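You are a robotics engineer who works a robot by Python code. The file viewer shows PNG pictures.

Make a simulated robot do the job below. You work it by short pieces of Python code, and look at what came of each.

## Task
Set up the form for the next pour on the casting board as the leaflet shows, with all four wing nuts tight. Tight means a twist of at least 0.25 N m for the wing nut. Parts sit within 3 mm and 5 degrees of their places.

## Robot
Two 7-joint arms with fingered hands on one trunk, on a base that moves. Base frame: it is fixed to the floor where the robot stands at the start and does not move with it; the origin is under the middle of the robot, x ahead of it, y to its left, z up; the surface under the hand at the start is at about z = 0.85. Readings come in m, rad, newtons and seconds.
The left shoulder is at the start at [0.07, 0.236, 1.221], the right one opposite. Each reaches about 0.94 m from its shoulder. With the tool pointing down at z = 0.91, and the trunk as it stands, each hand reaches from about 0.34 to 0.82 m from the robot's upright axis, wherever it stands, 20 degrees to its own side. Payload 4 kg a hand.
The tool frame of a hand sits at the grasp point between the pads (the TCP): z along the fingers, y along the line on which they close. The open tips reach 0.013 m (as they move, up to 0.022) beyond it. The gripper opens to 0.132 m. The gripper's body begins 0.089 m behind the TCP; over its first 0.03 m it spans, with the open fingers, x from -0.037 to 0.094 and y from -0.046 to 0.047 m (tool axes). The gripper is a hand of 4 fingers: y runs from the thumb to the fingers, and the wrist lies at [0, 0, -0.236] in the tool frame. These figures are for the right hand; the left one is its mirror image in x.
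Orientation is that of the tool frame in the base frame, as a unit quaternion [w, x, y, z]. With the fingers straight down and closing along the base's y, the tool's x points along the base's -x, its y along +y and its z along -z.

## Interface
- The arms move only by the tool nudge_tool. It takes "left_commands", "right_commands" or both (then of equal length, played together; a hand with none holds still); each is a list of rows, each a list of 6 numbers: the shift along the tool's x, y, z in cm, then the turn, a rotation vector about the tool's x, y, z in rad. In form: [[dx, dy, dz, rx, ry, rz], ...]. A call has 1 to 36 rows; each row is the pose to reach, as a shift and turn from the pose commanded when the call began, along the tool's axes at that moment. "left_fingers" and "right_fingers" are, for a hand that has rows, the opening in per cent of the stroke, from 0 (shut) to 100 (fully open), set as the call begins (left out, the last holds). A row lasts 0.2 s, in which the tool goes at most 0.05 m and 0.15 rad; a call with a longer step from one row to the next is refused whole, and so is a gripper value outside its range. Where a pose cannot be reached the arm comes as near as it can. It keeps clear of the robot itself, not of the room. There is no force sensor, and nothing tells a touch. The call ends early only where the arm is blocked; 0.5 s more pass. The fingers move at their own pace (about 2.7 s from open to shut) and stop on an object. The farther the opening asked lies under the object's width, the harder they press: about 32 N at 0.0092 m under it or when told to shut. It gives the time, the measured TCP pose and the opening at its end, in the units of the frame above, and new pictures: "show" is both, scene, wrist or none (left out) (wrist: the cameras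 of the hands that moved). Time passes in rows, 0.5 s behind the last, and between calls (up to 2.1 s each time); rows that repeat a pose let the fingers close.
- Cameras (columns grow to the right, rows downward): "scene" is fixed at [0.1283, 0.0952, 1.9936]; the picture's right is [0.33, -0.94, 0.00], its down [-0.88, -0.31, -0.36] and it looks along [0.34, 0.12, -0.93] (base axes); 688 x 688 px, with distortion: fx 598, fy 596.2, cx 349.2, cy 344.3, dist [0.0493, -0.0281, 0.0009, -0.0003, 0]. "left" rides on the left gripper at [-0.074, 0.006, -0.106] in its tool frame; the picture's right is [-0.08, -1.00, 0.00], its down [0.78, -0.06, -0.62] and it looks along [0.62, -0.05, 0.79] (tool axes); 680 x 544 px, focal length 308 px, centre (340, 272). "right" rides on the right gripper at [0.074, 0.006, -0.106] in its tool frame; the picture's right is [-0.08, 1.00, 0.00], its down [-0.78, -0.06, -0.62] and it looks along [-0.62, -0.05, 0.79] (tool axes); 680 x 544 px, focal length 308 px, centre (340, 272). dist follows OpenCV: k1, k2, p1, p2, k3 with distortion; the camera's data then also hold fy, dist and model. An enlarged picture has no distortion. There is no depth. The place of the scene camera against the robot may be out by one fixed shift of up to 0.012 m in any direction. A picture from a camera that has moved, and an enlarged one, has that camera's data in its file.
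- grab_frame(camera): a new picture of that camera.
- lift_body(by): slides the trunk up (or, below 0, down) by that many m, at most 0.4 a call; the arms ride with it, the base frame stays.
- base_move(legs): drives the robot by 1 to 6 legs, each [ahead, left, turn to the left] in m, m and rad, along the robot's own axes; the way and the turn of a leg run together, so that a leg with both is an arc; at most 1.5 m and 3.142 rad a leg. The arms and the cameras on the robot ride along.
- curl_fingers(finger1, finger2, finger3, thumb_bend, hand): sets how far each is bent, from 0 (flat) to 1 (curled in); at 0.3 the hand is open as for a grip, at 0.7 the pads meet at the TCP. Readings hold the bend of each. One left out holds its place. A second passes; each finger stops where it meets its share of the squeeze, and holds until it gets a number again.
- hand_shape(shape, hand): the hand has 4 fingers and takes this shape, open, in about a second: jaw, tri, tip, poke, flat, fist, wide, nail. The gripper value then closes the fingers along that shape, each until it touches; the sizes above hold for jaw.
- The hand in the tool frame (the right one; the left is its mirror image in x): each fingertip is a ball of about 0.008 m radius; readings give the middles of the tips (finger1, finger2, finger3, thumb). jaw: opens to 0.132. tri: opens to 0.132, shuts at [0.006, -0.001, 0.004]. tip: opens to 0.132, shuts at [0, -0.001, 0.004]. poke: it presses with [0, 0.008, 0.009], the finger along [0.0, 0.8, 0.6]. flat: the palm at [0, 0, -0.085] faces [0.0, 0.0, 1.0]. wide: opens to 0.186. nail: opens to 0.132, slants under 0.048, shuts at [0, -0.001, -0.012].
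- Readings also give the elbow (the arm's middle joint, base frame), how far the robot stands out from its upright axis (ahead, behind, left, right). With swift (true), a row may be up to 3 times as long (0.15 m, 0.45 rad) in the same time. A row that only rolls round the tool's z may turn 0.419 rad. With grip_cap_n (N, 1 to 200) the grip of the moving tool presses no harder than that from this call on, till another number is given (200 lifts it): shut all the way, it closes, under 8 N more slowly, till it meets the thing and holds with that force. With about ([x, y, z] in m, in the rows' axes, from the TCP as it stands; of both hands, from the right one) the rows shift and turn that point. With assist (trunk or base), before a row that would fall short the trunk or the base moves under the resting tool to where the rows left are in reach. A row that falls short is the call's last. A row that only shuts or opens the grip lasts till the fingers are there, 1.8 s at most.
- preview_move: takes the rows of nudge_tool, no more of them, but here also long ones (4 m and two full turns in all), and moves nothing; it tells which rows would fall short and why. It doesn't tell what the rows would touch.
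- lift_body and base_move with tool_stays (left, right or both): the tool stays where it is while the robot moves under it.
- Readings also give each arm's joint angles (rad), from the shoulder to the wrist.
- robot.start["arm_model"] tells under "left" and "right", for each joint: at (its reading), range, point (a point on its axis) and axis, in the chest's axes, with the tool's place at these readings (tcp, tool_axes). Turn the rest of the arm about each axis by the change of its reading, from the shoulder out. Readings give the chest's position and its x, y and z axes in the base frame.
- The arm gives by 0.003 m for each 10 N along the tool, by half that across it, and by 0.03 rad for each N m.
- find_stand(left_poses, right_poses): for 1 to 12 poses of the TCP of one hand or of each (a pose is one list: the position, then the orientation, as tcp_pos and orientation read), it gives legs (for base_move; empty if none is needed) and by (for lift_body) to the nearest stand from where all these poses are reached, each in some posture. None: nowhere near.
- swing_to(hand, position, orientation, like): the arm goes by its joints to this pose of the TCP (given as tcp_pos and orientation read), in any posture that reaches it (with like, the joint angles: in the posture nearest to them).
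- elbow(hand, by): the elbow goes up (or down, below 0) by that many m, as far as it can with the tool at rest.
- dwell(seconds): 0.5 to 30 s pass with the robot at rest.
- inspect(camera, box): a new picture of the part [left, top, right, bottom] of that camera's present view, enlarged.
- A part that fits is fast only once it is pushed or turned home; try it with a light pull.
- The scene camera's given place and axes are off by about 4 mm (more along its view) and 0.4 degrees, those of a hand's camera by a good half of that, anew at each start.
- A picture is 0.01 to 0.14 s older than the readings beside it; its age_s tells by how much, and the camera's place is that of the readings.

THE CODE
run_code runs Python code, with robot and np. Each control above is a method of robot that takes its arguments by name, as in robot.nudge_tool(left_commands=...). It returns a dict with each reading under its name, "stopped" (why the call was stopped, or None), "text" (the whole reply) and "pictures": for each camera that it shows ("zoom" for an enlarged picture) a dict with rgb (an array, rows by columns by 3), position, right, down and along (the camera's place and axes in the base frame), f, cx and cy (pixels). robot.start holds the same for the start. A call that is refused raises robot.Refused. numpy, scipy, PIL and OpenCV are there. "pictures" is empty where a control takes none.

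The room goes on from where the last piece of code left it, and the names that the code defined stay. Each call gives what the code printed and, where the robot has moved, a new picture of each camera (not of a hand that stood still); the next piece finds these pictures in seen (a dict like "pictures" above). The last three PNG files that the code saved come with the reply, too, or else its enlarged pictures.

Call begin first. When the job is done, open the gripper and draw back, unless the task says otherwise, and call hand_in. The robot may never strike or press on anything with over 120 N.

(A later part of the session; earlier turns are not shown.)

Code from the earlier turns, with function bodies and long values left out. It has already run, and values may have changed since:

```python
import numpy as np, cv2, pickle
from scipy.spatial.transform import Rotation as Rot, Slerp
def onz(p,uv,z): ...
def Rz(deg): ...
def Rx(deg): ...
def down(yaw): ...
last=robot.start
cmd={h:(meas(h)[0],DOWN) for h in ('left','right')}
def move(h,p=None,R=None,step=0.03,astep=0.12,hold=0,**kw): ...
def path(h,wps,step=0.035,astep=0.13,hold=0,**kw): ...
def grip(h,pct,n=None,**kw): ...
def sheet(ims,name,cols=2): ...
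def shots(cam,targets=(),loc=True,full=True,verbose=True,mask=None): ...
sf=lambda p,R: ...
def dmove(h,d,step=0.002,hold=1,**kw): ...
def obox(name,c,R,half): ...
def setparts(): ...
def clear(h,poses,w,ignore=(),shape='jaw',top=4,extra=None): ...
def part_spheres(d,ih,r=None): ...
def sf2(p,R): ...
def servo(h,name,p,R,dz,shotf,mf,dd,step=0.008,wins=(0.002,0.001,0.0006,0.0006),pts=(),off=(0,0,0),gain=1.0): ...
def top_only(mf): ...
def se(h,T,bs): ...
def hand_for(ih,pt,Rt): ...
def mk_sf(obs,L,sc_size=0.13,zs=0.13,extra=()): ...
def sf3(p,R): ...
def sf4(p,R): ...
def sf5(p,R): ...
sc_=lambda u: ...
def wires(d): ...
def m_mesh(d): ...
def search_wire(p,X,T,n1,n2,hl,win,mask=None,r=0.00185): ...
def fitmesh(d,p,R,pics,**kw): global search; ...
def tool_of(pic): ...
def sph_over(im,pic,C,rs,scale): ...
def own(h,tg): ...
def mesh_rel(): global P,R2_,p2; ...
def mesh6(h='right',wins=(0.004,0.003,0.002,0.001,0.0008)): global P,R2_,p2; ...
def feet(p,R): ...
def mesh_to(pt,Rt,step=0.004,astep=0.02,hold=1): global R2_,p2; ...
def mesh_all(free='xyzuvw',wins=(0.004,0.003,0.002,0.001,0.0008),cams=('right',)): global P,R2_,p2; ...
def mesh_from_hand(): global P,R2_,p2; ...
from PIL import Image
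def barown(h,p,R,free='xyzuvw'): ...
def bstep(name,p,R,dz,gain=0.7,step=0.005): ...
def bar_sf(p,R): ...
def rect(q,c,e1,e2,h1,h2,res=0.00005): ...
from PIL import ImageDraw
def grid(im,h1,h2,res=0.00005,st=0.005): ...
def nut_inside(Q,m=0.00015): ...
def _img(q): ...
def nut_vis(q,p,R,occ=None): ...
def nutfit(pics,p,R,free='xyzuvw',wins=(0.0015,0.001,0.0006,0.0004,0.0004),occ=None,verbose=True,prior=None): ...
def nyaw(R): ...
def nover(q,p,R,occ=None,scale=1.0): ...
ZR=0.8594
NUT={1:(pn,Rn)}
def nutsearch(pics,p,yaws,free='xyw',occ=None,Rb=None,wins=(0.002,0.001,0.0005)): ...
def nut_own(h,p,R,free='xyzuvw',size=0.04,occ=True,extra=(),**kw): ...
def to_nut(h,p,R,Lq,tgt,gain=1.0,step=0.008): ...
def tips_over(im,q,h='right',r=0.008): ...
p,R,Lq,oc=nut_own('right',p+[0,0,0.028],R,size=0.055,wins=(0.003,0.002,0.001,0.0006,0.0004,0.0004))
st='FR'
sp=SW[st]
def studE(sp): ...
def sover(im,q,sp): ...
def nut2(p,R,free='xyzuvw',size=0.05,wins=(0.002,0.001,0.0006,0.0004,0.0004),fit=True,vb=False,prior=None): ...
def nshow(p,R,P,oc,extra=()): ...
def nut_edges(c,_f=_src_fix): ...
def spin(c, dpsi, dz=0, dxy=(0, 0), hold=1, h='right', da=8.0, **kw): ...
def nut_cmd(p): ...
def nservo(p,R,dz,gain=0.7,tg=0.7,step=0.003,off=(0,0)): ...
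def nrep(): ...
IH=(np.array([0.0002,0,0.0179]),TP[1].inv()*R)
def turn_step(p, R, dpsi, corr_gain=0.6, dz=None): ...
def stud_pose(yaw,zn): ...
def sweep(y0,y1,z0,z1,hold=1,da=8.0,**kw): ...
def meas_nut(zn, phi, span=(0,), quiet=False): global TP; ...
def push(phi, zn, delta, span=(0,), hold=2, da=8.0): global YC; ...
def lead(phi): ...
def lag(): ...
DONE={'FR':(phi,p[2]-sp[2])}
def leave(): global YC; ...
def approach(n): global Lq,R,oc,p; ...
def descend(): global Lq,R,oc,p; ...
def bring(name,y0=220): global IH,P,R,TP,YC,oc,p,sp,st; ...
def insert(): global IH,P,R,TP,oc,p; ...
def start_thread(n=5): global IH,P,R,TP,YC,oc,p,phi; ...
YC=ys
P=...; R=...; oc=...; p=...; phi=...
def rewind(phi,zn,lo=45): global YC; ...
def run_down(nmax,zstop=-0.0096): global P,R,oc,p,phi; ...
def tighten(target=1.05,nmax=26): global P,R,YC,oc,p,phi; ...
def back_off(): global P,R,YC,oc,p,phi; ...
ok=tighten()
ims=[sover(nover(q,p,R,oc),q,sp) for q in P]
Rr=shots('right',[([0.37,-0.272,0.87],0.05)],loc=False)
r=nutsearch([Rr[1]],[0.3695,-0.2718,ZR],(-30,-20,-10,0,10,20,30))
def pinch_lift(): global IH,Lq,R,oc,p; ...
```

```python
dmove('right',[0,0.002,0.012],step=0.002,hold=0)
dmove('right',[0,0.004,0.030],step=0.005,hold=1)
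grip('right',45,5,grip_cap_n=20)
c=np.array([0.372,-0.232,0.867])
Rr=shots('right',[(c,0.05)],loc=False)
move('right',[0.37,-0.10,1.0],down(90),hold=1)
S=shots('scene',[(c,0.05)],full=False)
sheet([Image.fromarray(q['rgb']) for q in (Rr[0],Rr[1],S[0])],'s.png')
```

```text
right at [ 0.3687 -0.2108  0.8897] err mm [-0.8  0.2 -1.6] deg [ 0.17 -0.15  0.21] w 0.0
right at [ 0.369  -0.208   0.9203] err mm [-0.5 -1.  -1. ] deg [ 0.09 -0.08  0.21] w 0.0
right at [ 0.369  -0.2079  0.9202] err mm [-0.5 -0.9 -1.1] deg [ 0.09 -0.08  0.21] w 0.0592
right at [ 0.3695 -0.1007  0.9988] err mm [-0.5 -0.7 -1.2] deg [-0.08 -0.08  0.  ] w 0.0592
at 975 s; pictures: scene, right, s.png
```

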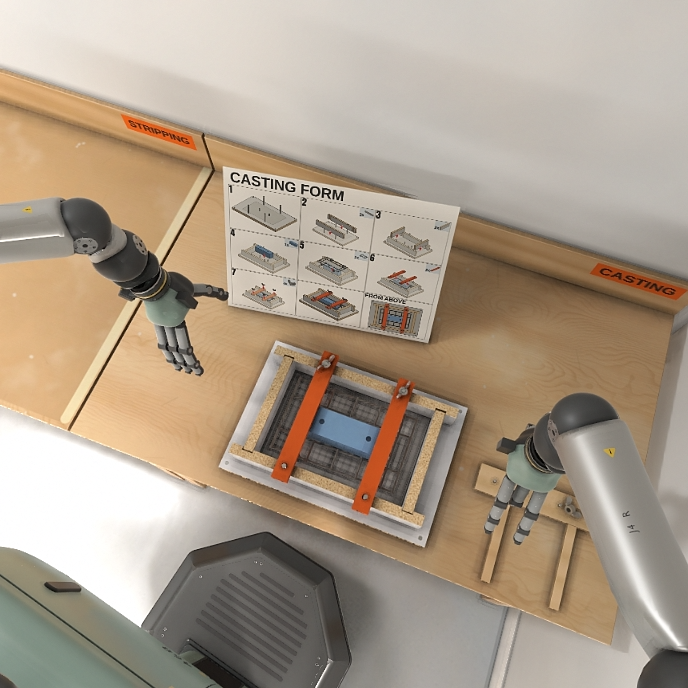

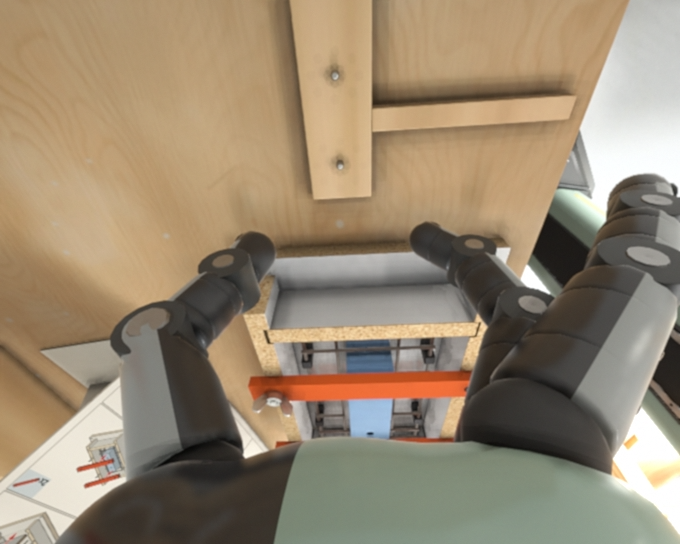

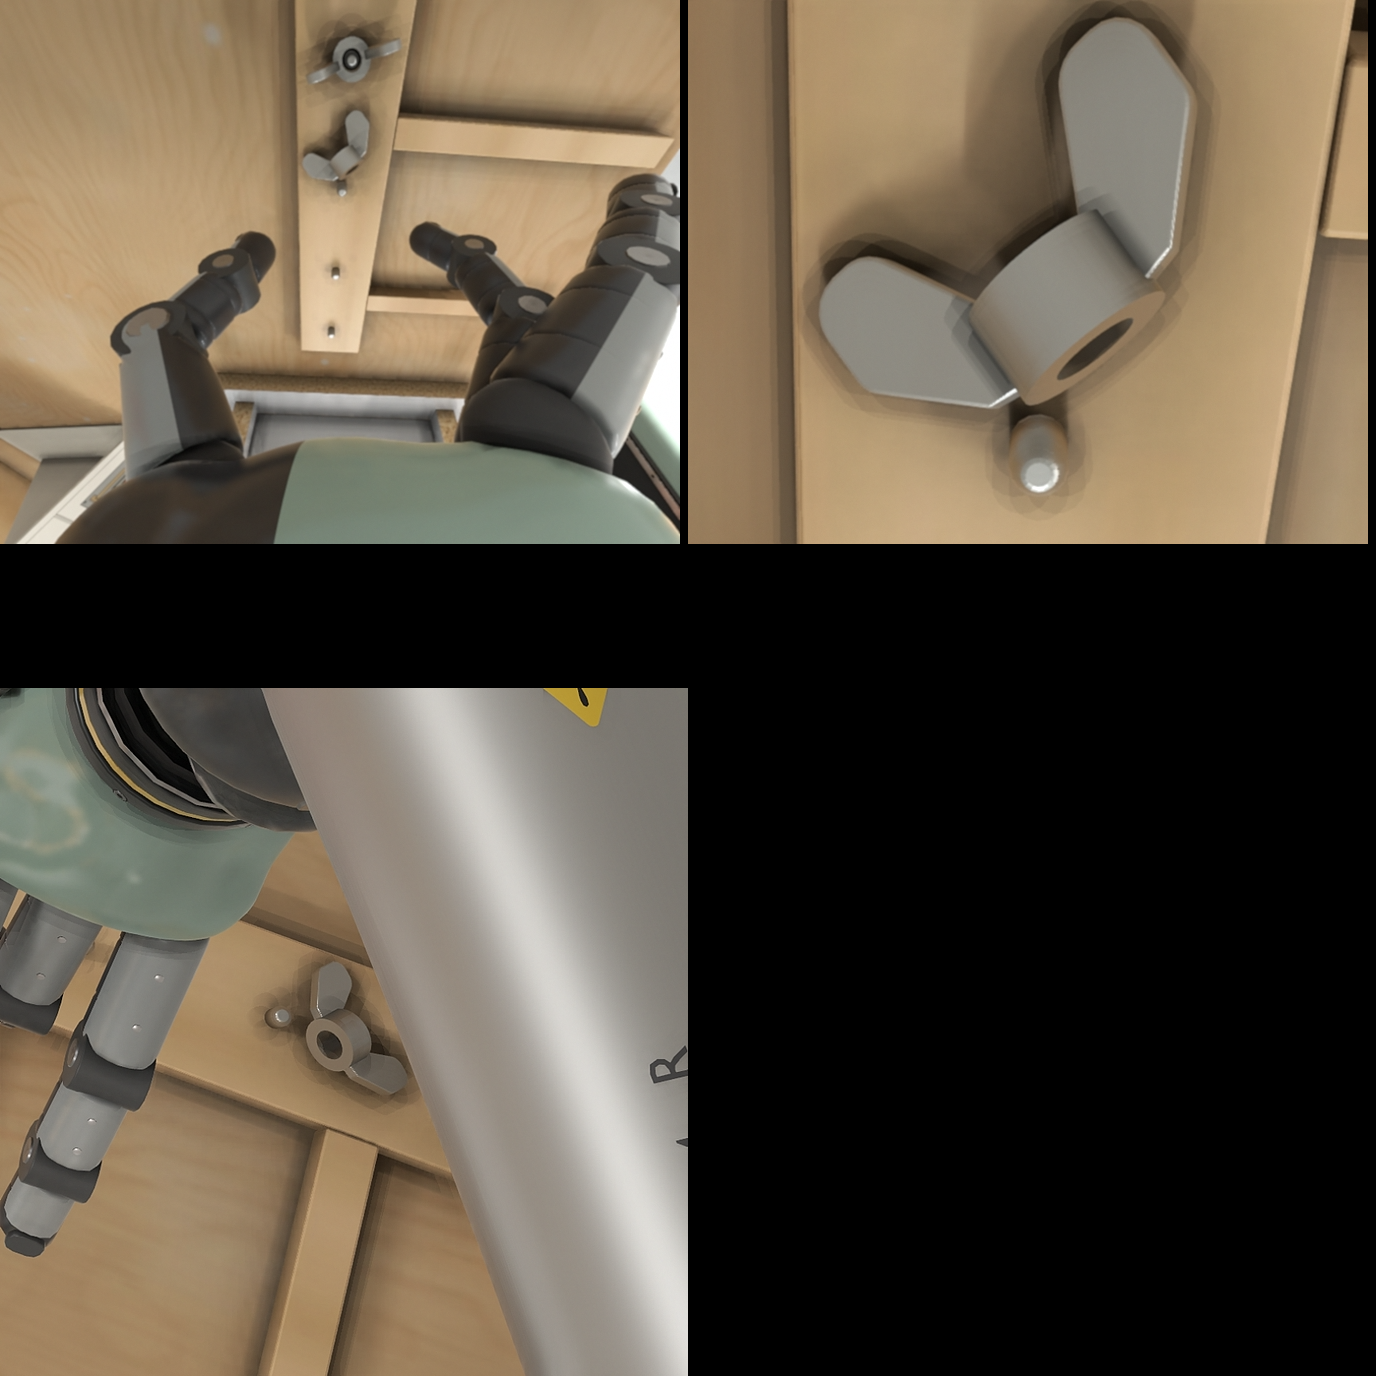

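```python
_e2=nut_edges
def nut_edges(c,_f=_e2):
    X,T,W=_f(c)
    if c[2]<0:
        a=np.arange(24)*2*np.pi/24
        X=np.r_[X,np.c_[0.0043*np.cos(a),0.0043*np.sin(a),0*a+0.0008]]; T=np.r_[T,np.c_[-np.sin(a),np.cos(a),0*a]]; W=np.r_[W,np.ones(24)]
    return X,T,W
def lying(az,el=-29):
    z=Rz(az).apply([np.cos(np.radians(el)),0,np.sin(np.radians(el))]); x=Rz(az+90).apply([1,0,0])
    return Rot.from_matrix(np.c_[x,np.cross(z,x),z])
q=Rr[1]
b=onz(S[0],(329,356),ZR+0.0114); b=np.array(b).ravel(); print(b, np.array(onz(q,(408,348),ZR+0.0114)).ravel())
best=None
for az in (-55,-48,-41,-34):
    R0_=lying(az); r=nutfit([q,S[0]],b-R0_.apply([0,0,0.0008]),R0_,wins=(0.003,0.002,0.001,0.0006,0.0004),verbose=False)
    if best is None or r[2]>best[2]: best=r
pl,Rl,_=nutfit([q,S[0]],best[0],best[1])
ax=Rl.apply([0,0,1]); print('axis az',np.degrees(np.arctan2(ax[1],ax[0])),'el',np.degrees(np.arcsin(ax[2])),'span',Rl.apply([1,0,0]))
for nm,v in dict(tipA=[0.02,0,0.0123],tipA2=[0.02,0,0.0175],tipB=[-0.02,0,0.0123],tipB2=[-0.02,0,0.0175],hubtop=[0,0,0.01],hubbot=[0,0,0.0008]).items(): print(nm,(pl+Rl.apply(v)-[0,0,ZR]).round(4))
sheet([nover(q,pl,Rl),nover(S[0],pl,Rl)],'s.png')
```

```text
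[ 0.3659 -0.2262  0.8708] [ 0.3653 -0.2264  0.8708]
nut [ 0.3652 -0.2256  0.8715] tilt [ 35.1 -37.2] yaw 44.8 [(88, 150), (93, 149)] score 119.2 sd [0.03 0.03 0.07 0.33 0.28 0.14]
axis az -46.66750729537129 el -26.941680632357055 span [ 0.7086  0.7038 -0.0506]
tipA [ 0.3869 -0.2195  0.0055]
tipA2 [ 0.3901 -0.2229  0.0031]
tipB [ 0.3586 -0.2477  0.0075]
tipB2 [ 0.3618 -0.2511  0.0051]
hubtop [ 0.3714 -0.2321  0.0075]
hubbot [ 0.3657 -0.2262  0.0117]
at 975 s; pictures: s.png
```

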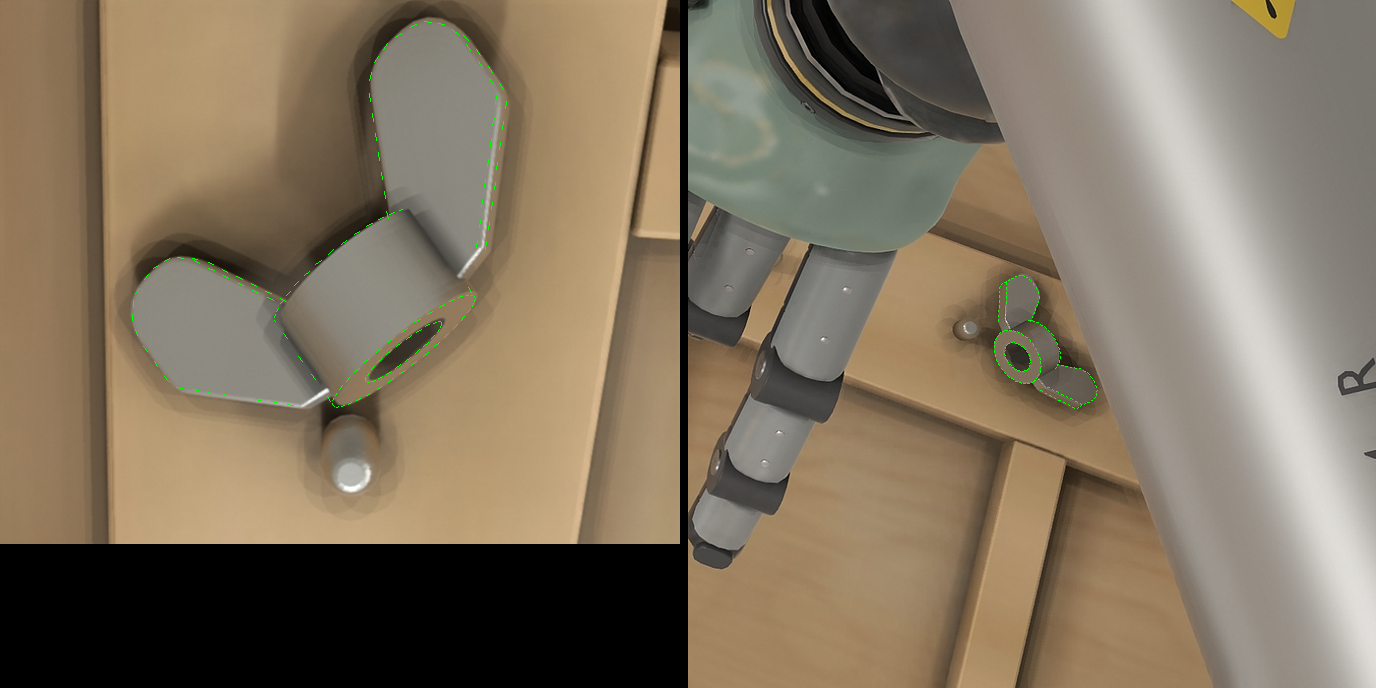

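```python
move('right',[0.42,0.20,1.02],down(90),hold=1)
move('left',[0.42,0.36,0.99],Rx(-45)*down(90),hold=1)
def profile(zc=0.0,hw=0.04,hh=0.025):
    Rr=shots('right',[]); tp,tR=tool_of(Rr[0])
    Ll=shots('left',[(tp+tR.apply([0,0,zc]),0.05)])
    im=rect(Ll[1],tp+tR.apply([0,0,zc]),tR.apply([0,1,0]),tR.apply([0,0,-1]),hw,hh,0.00006); grid(im,hw,hh,0.00006)
    d=ImageDraw.Draw(im)
    for f in (last['right_fingertips'][1],last['right_fingertips'][3]):
        u=(f[1]+hw)/0.00006; v=(f[2]-zc+hh)/0.00006; r_=0.008/0.00006
        d.ellipse([u-r_,v-r_,u+r_,v+r_],outline=(255,0,255))
    print(last['right_fingertips'],last['right_gripper_width'],'cam in tool',tR.inv().apply(np.array(Ll[1]['position'])-tp).round(3))
    return im
grip('right',30,4); a=profile(); a.save('g1.png')
grip('right',9,4); b=profile(); b.save('g2.png')
```

```text
right at [0.4194 0.2009 1.0208] err mm [-0.6  0.9  0.8] deg [0. 0. 0.] w 0.0592
left at [0.4212 0.3593 0.9908] err mm [ 1.2 -0.7  0.8] deg [ 0.13 -0.21 -0.09] w 0.1315
right at [0.418  0.1998 1.022 ] err mm [-2.  -0.2  2. ] deg [0. 0. 0.] w 0.0397
loc right [ 0.3  -0.83  0.18] [-0.017  0.019  0.024] inl 81 130 sd [0.2  0.25 0.16]
loc left [-1.23  1.31 -1.03] [ 0.025  0.043 -0.058] inl 72 121 sd [0.23 0.32 0.18]
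[[0.0224, 0.1022, -0.0116], [0.0008, 0.0277, 0.0049], [-0.0228, 0.1021, -0.0108], [0.0003, -0.0288, 0.0026]] 0.0397 cam in tool [-0.284  0.002  0.011]
right at [0.4181 0.1997 1.0222] err mm [-1.9 -0.3  2.2] deg [0. 0. 0.] w 0.0129
loc right [ 0.21 -0.87  0.14] [-0.033  0.007  0.006] inl 80 137 sd [0.2  0.24 0.16]
loc left [-1.33  1.01 -0.97] [ 0.028  0.028 -0.057] inl 68 115 sd [0.23 0.34 0.19]
[[0.0234, 0.1026, -0.0126], [-0.0003, 0.0142, 0.0052], [-0.0229, 0.0983, -0.0076], [0.0004, -0.0145, 0.0033]] 0.0129 cam in tool [-0.284  0.002  0.011]
at 984 s; pictures: scene, right, left, g1.png, g2.png
```

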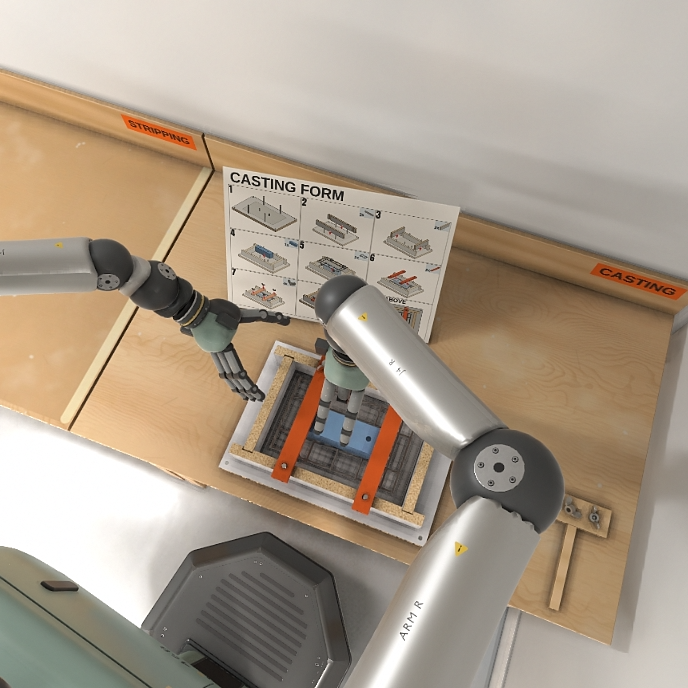

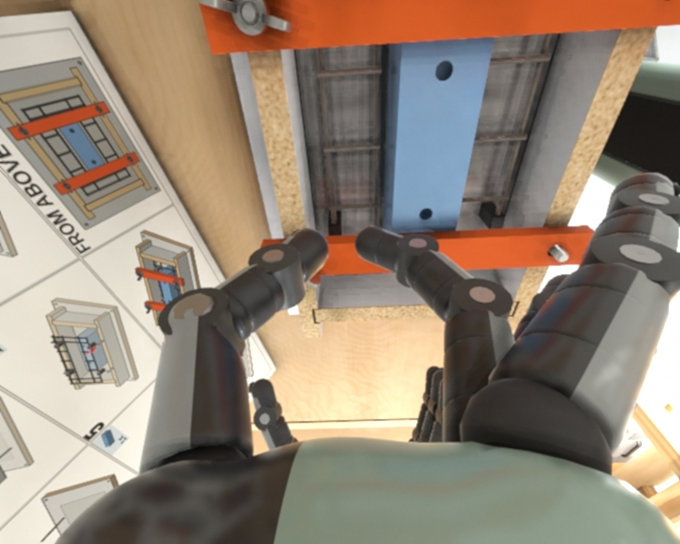

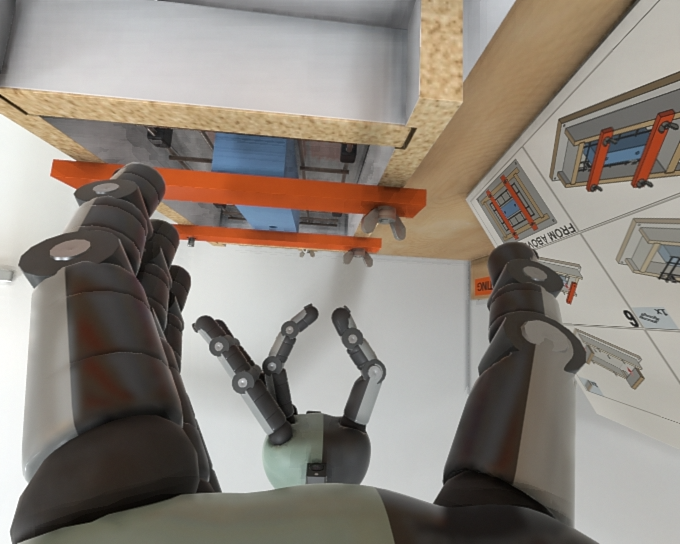

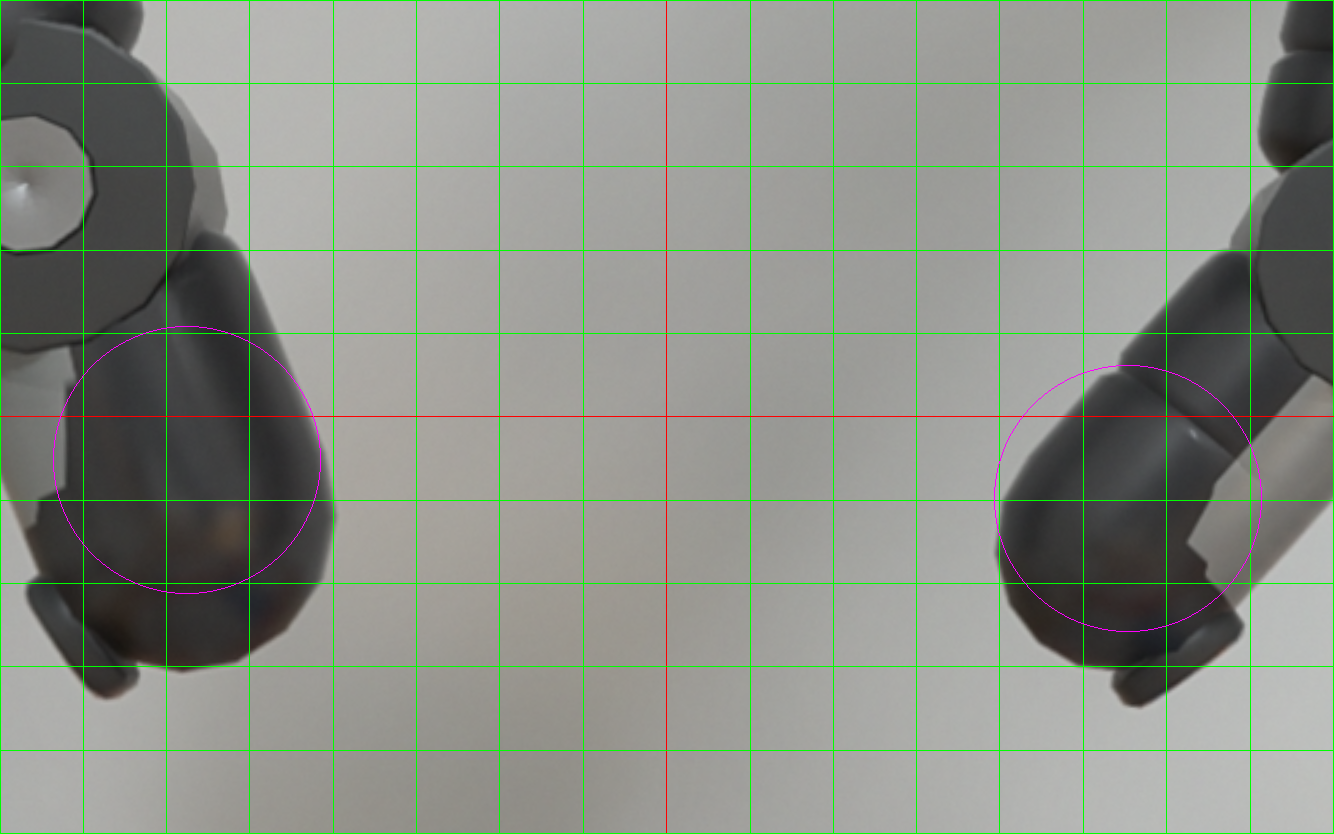

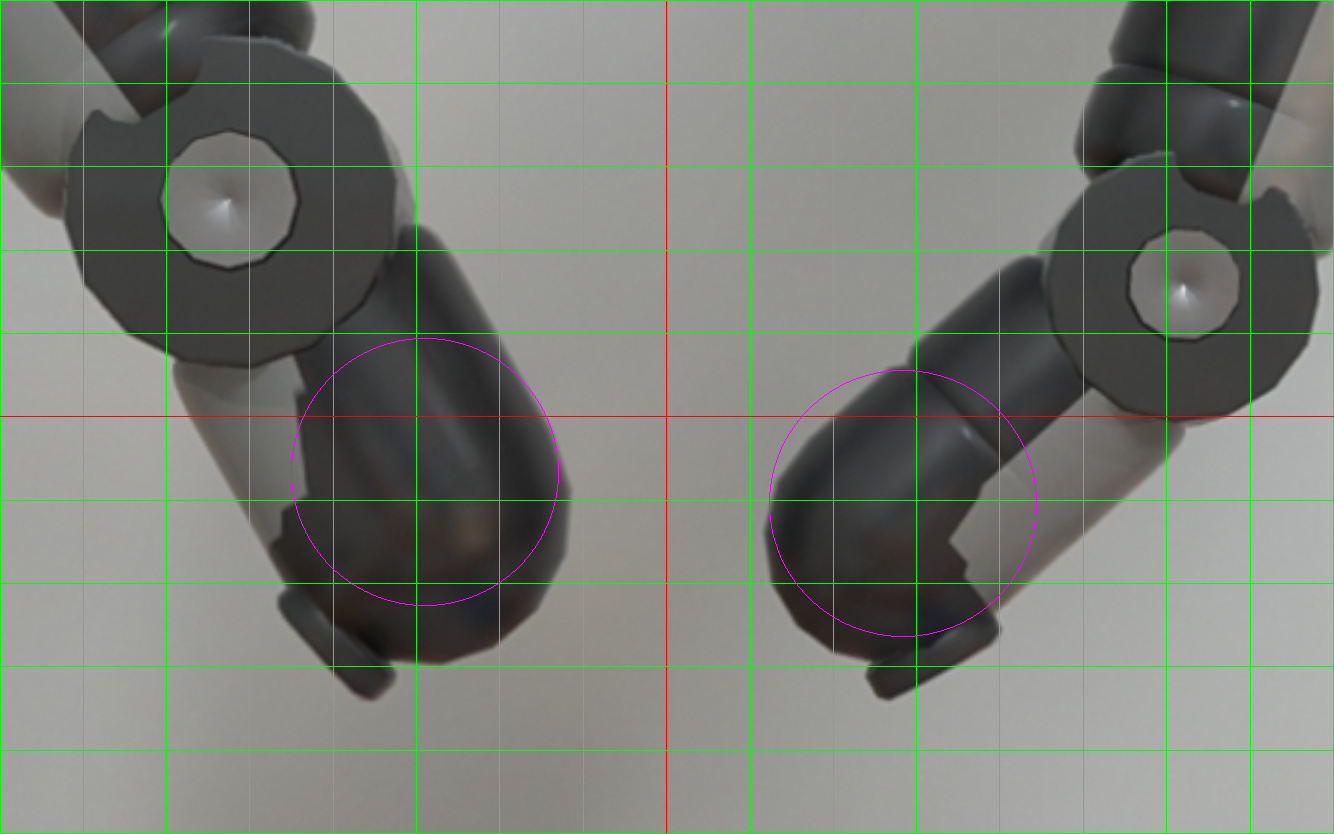

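```python
ZG=0.0222
def approach(n,dy=0):
    global p,R,Lq,oc
    pn,Rn=NUT[n]; yg=nyaw(Rn)+90+dy
    c0=cmd['right'][0]
    path('right',[(np.array([pn[0],pn[1]+0.08,max(c0[2],0.99)]),down(yg)),(np.array([pn[0],pn[1],0.97]),down(yg)),(pn+[-0.001,0.001,0.058],down(yg))],step=0.03,hold=2)
    print(last['right_elbow'],last['right_joint angles'])
    p,R,Lq,oc=nut_own('right',pn,Rn,'xyw',wins=(0.004,0.003,0.002,0.001,0.0005))
    p,R,Lq,oc=nut_own('right',p,R,'xyzw')
def descend():
    global p,R,Lq,oc
    tg=np.array([0,-0.0003,ZG])
    to_nut('right',p,R,Lq,[0,-0.0003,0.036])
    p,R,Lq,oc=nut_own('right',p,R,'xyzw',wins=(0.003,0.002,0.001,0.0005,0.0004))
    for k in range(4):
        to_nut('right',p,R,Lq,tg,0.7,0.005)
        p,R,Lq,oc=nut_own('right',p,R,'xyzw',wins=(0.003,0.002,0.001,0.0005,0.0004))
        tp,tR=tool_of(Lq[0]); e=tR.inv().apply(p-tp)-tg
        if abs(e[0])<0.0006 and abs(e[1])<0.0009 and abs(e[2])<0.001: return True
    return False
move('left',[0.30,0.34,1.02],Rx(-20)*down(90),hold=0)
grip('right',38,4,verbose=False)
approach(4,-180)
ok=descend(); print(ok)
sheet([tips_over(nover(Lq[1],p,R,oc),Lq[1]),Image.fromarray(Lq[0]['rgb'])],'s.png')
```

```text
left at [0.3005 0.3407 1.0205] err mm [0.5 0.7 0.5] deg [-0.03 -0.17 -0.05] w 0.1315
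right at [ 0.3683 -0.2726  0.9145] err mm [ 0.4 -1.4 -2.9] deg [0.06 0.09 0.33] w 0.0503
[0.1158, -0.1985, 1.3549] [1.414, 0.775, -1.99, 0.918, -1.07, 0.218, 1.21]
nut [ 0.3677 -0.2725  0.8594] tilt [0. 0.] yaw 21.0 [(122, 159)] score 82.8 sd [0.03 0.03 0.19]
  in tool mm [ 0.3  0.1 56. ] axis [ 0.1 -0. ] wing [-0.9 -0. ]
nut [ 0.3679 -0.2732  0.8579] tilt [0. 0.] yaw 21.2 [(101, 161)] score 73.1 sd [0.07 0.18 0.41 0.21]
  in tool mm [-0.5  0.  57.5] axis [ 0.1 -0. ] wing [-0.7 -0. ]
nut [ 0.3682 -0.273   0.8581] tilt [0. 0.] yaw 21.2 [(115, 160)] score 85.6 sd [0.07 0.18 0.33 0.21]
  in tool mm [-2.1 -0.1 35.8] axis [ 0. -0.] wing [-0.6 -0. ]
nut [ 0.3671 -0.273   0.8583] tilt [0. 0.] yaw 21.5 [(112, 160)] score 85.5 sd [0.06 0.16 0.27 0.21]
  in tool mm [-0.3 -0.7 21.7] axis [ 0.  -0.1] wing [-0.4 -0.1]
True
at 996 s; pictures: scene, right, left, s.png
```

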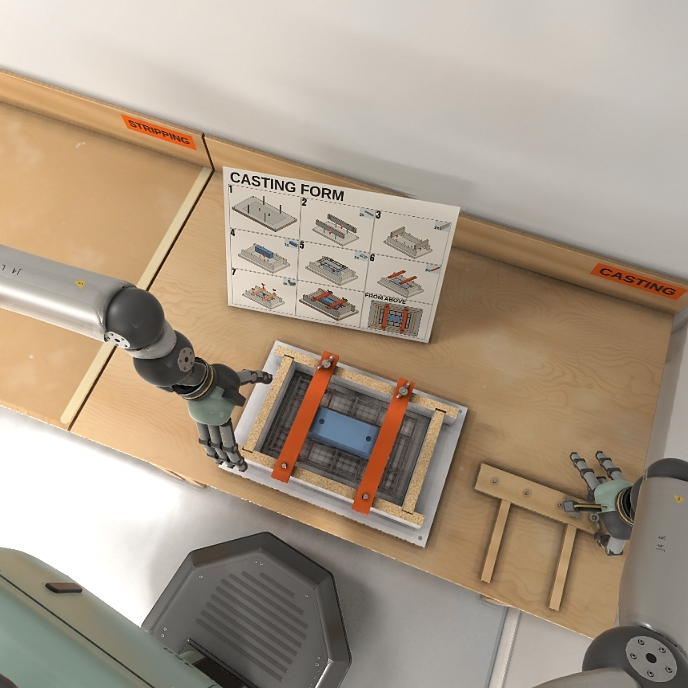

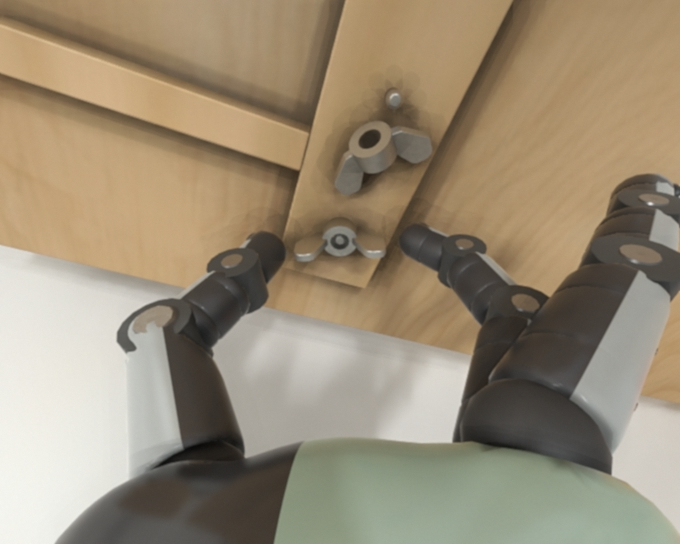

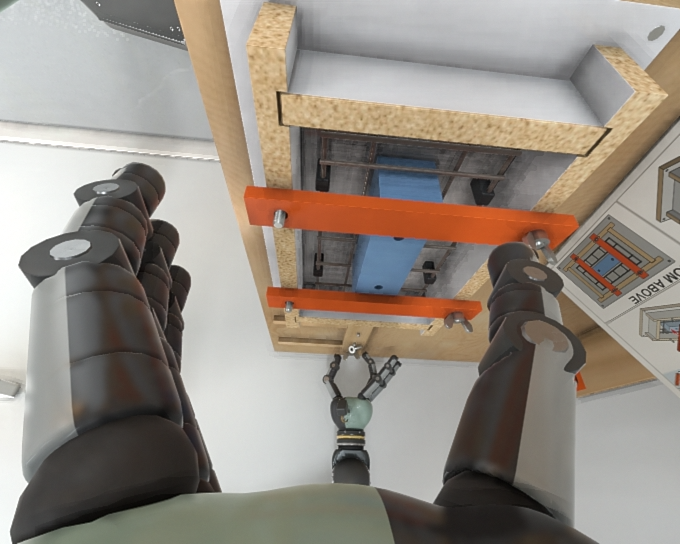

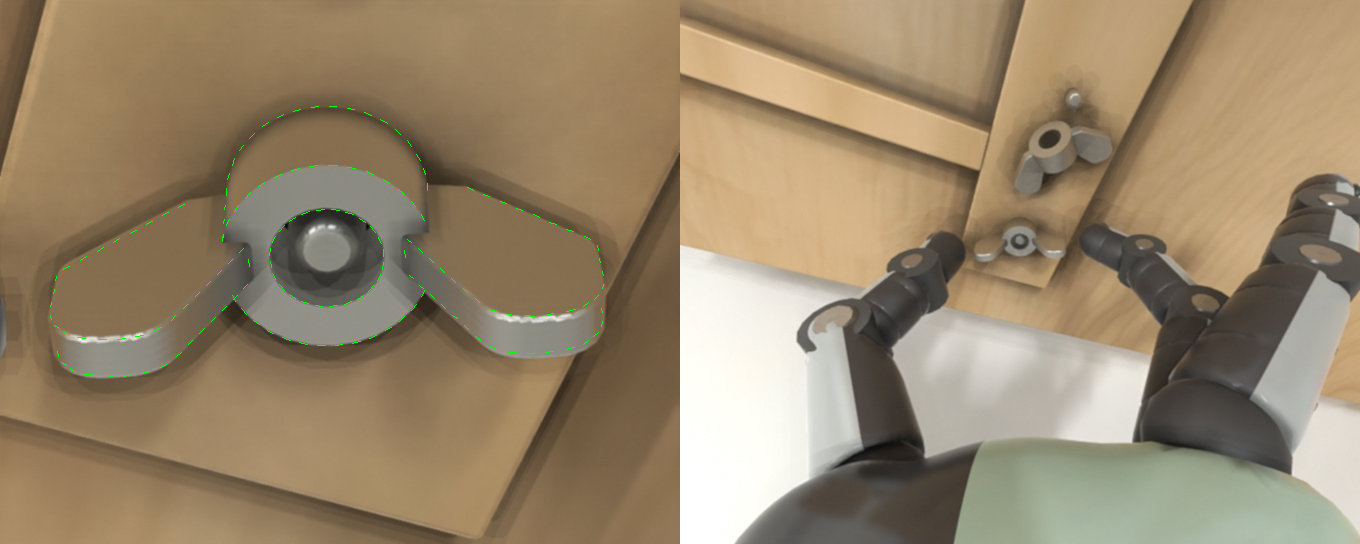

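```python
grip('right',25,8,grip_cap_n=7)
print(last['right_fingertips'],last['right_gripper_width'])
p,R,Lq,oc=nut_own('right',p,R,size=0.055,wins=(0.002,0.001,0.0006,0.0004,0.0004))
sheet([tips_over(nover(Lq[1],p,R,oc),Lq[1]),Image.fromarray(Lq[0]['rgb'])],'s.png')
```

```text
right at [ 0.3692 -0.2726  0.8793] err mm [ 0.1  0.1 -3.1] deg [0.06 0.09 0.33] w 0.0371
[[0.0236, 0.0843, 0.001], [0.0003, 0.0257, 0.0046], [-0.0233, 0.0782, 0.0041], [-0.0006, -0.0284, 0.0031]] 0.0371
nut [ 0.3672 -0.2718  0.86  ] tilt [ 1.  -1.3] yaw 21.2 [(104, 153)] score 84.9 sd [0.06 0.18 0.29 0.3  0.46 0.36]
  in tool mm [ 0.8 -0.2 19.9] axis [-1.6  0.4] wing [-0.7  0.4]
at 999 s; pictures: scene, right, s.png
```

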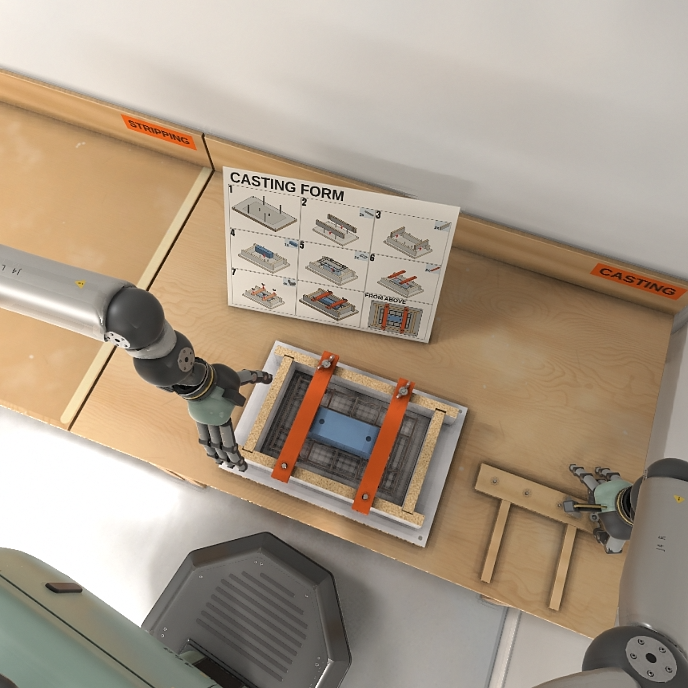

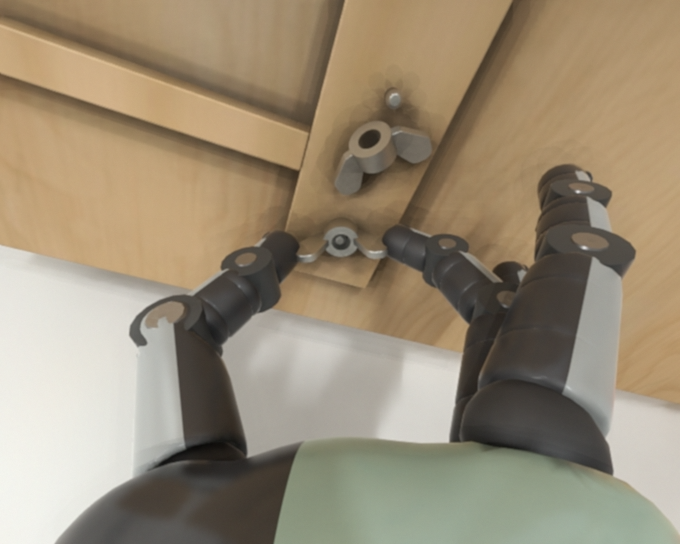

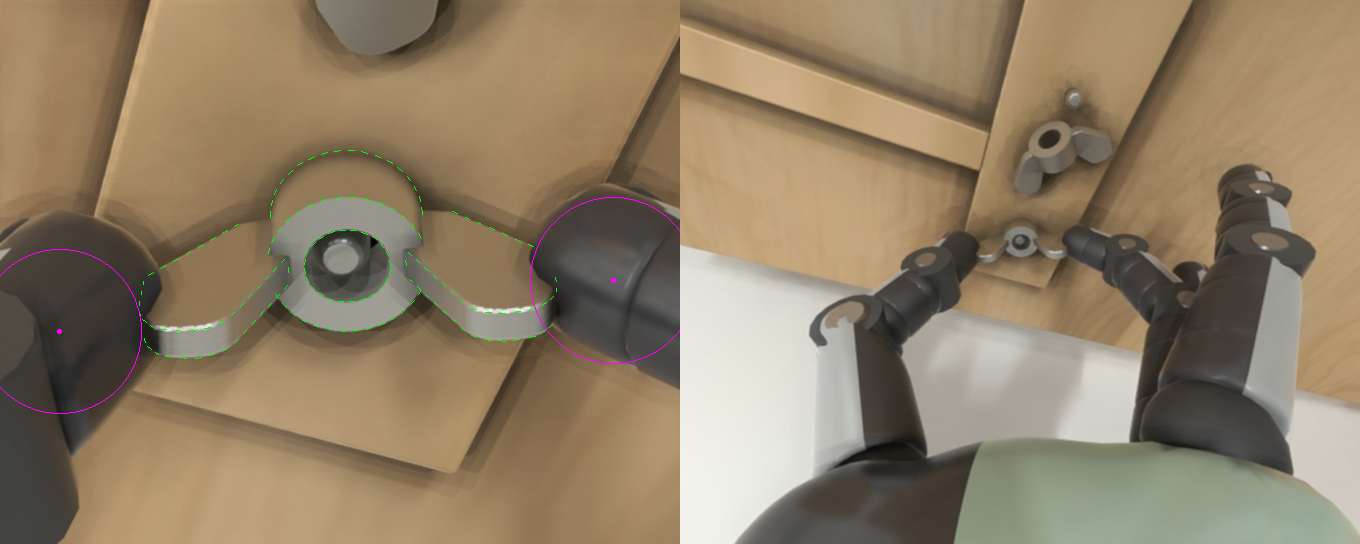

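```python
dmove('right',[0,0,0.030],step=0.004,hold=2)
p,R,Lq,oc=nut_own('right',p+[0,0,0.030],R,size=0.055,wins=(0.003,0.002,0.001,0.0006,0.0004,0.0004))
tp,tR=tool_of(Lq[0]); IH=(tR.inv().apply(p-tp),tR.inv()*R)
print(last['right_gripper_width'])
if abs(IH[0][2]-0.02)<0.003 and last['right_gripper_width']>0.034:
    move('left',[0.285,0.345,1.0],Rx(-20)*down(90),hold=0)
    bring('NR',y0=215)
```

```text
right at [ 0.3684 -0.2717  0.9098] err mm [-0.7  1.  -2.6] deg [0.06 0.09 0.42] w 0.0371
nut [ 0.3675 -0.2746  0.8896] tilt [0.7 0.3] yaw 21.2 [(109, 151)] score 79.8 sd [0.07 0.2  0.34 0.29 0.41 0.36]
  in tool mm [-0.4 -0.3 21.3] axis [0.  0.7] wing [-0.8  0.7]
0.0371
left at [0.2831 0.3436 0.9995] err mm [-1.9 -1.4 -0.5] deg [ 0.05  0.07 -0.09] w 0.1315
right at [0.2557 0.1189 0.9762] err mm [-0.1 -0.6 -0.4] deg [ 0.16 -0.16  0.24] w 0.0371
loc right [ 1.33 -0.75  0.44] [ 0.004 -0.068 -0.002] inl 73 122 sd [0.17 0.24 0.2 ]
loc left [-0.67 -0.17 -1.04] [ 0.075  0.022 -0.035] inl 114 171 sd [0.18 0.14 0.2 ]
nut [0.2566 0.1198 0.955 ] tilt [-0.6 -0.4] yaw -179.1 [(104, 150), (93, 149)] score 150.0 sd [0.02 0.03 0.02 0.22 0.16 0.25]
  vs stud mm [-0.25  0.24 12.39]  in tool [-0.2 -0.2 20.9] axis [0.2 0.3] hand yaw -269.9
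[5.411, -0.698] [1.717, 0.414, -2.211, 2.061, -0.988, -0.15, -2.4] [0.2006, -0.1118, 1.4471]
loc right [ 1.24 -0.88  0.5 ] [-0.056 -0.064 -0.11 ] inl 39 65 sd [0.22 0.3  0.23]
loc left [-0.67 -0.11 -1.05] [ 0.067  0.021 -0.039] inl 115 176 sd [0.18 0.14 0.2 ]
nut [0.2552 0.1206 0.9526] tilt [-0.2 -0.9] yaw -55.5 [(109, 149), (73, 129)] score 141.3 sd [0.03 0.03 0.03 0.2  0.2  0.18]
  vs stud mm [-1.6   1.05 10.05]  in tool [-0.2 -0.3 20.9] axis [-0.3  0.9] hand yaw -144.8
nut [0.2581 0.1191 0.9463] tilt [-0.7 -0.5] yaw -56.0 [(97, 149), (59, 129)] score 116.0 sd [0.03 0.04 0.04 0.25 0.26 0.26]
  vs stud mm [ 1.24 -0.49  3.72]  in tool [-0.3 -0.3 21.2] axis [-0.7  0.8] hand yaw -144.8
  TCP [ 1.46 -0.36 24.91] cmd [ 1.   -0.65 25.56] [0.0003, 0.0257, 0.0046] [-0.0006, -0.0284, 0.0031]
at 1014 s; pictures: scene, right, left, s.png
```

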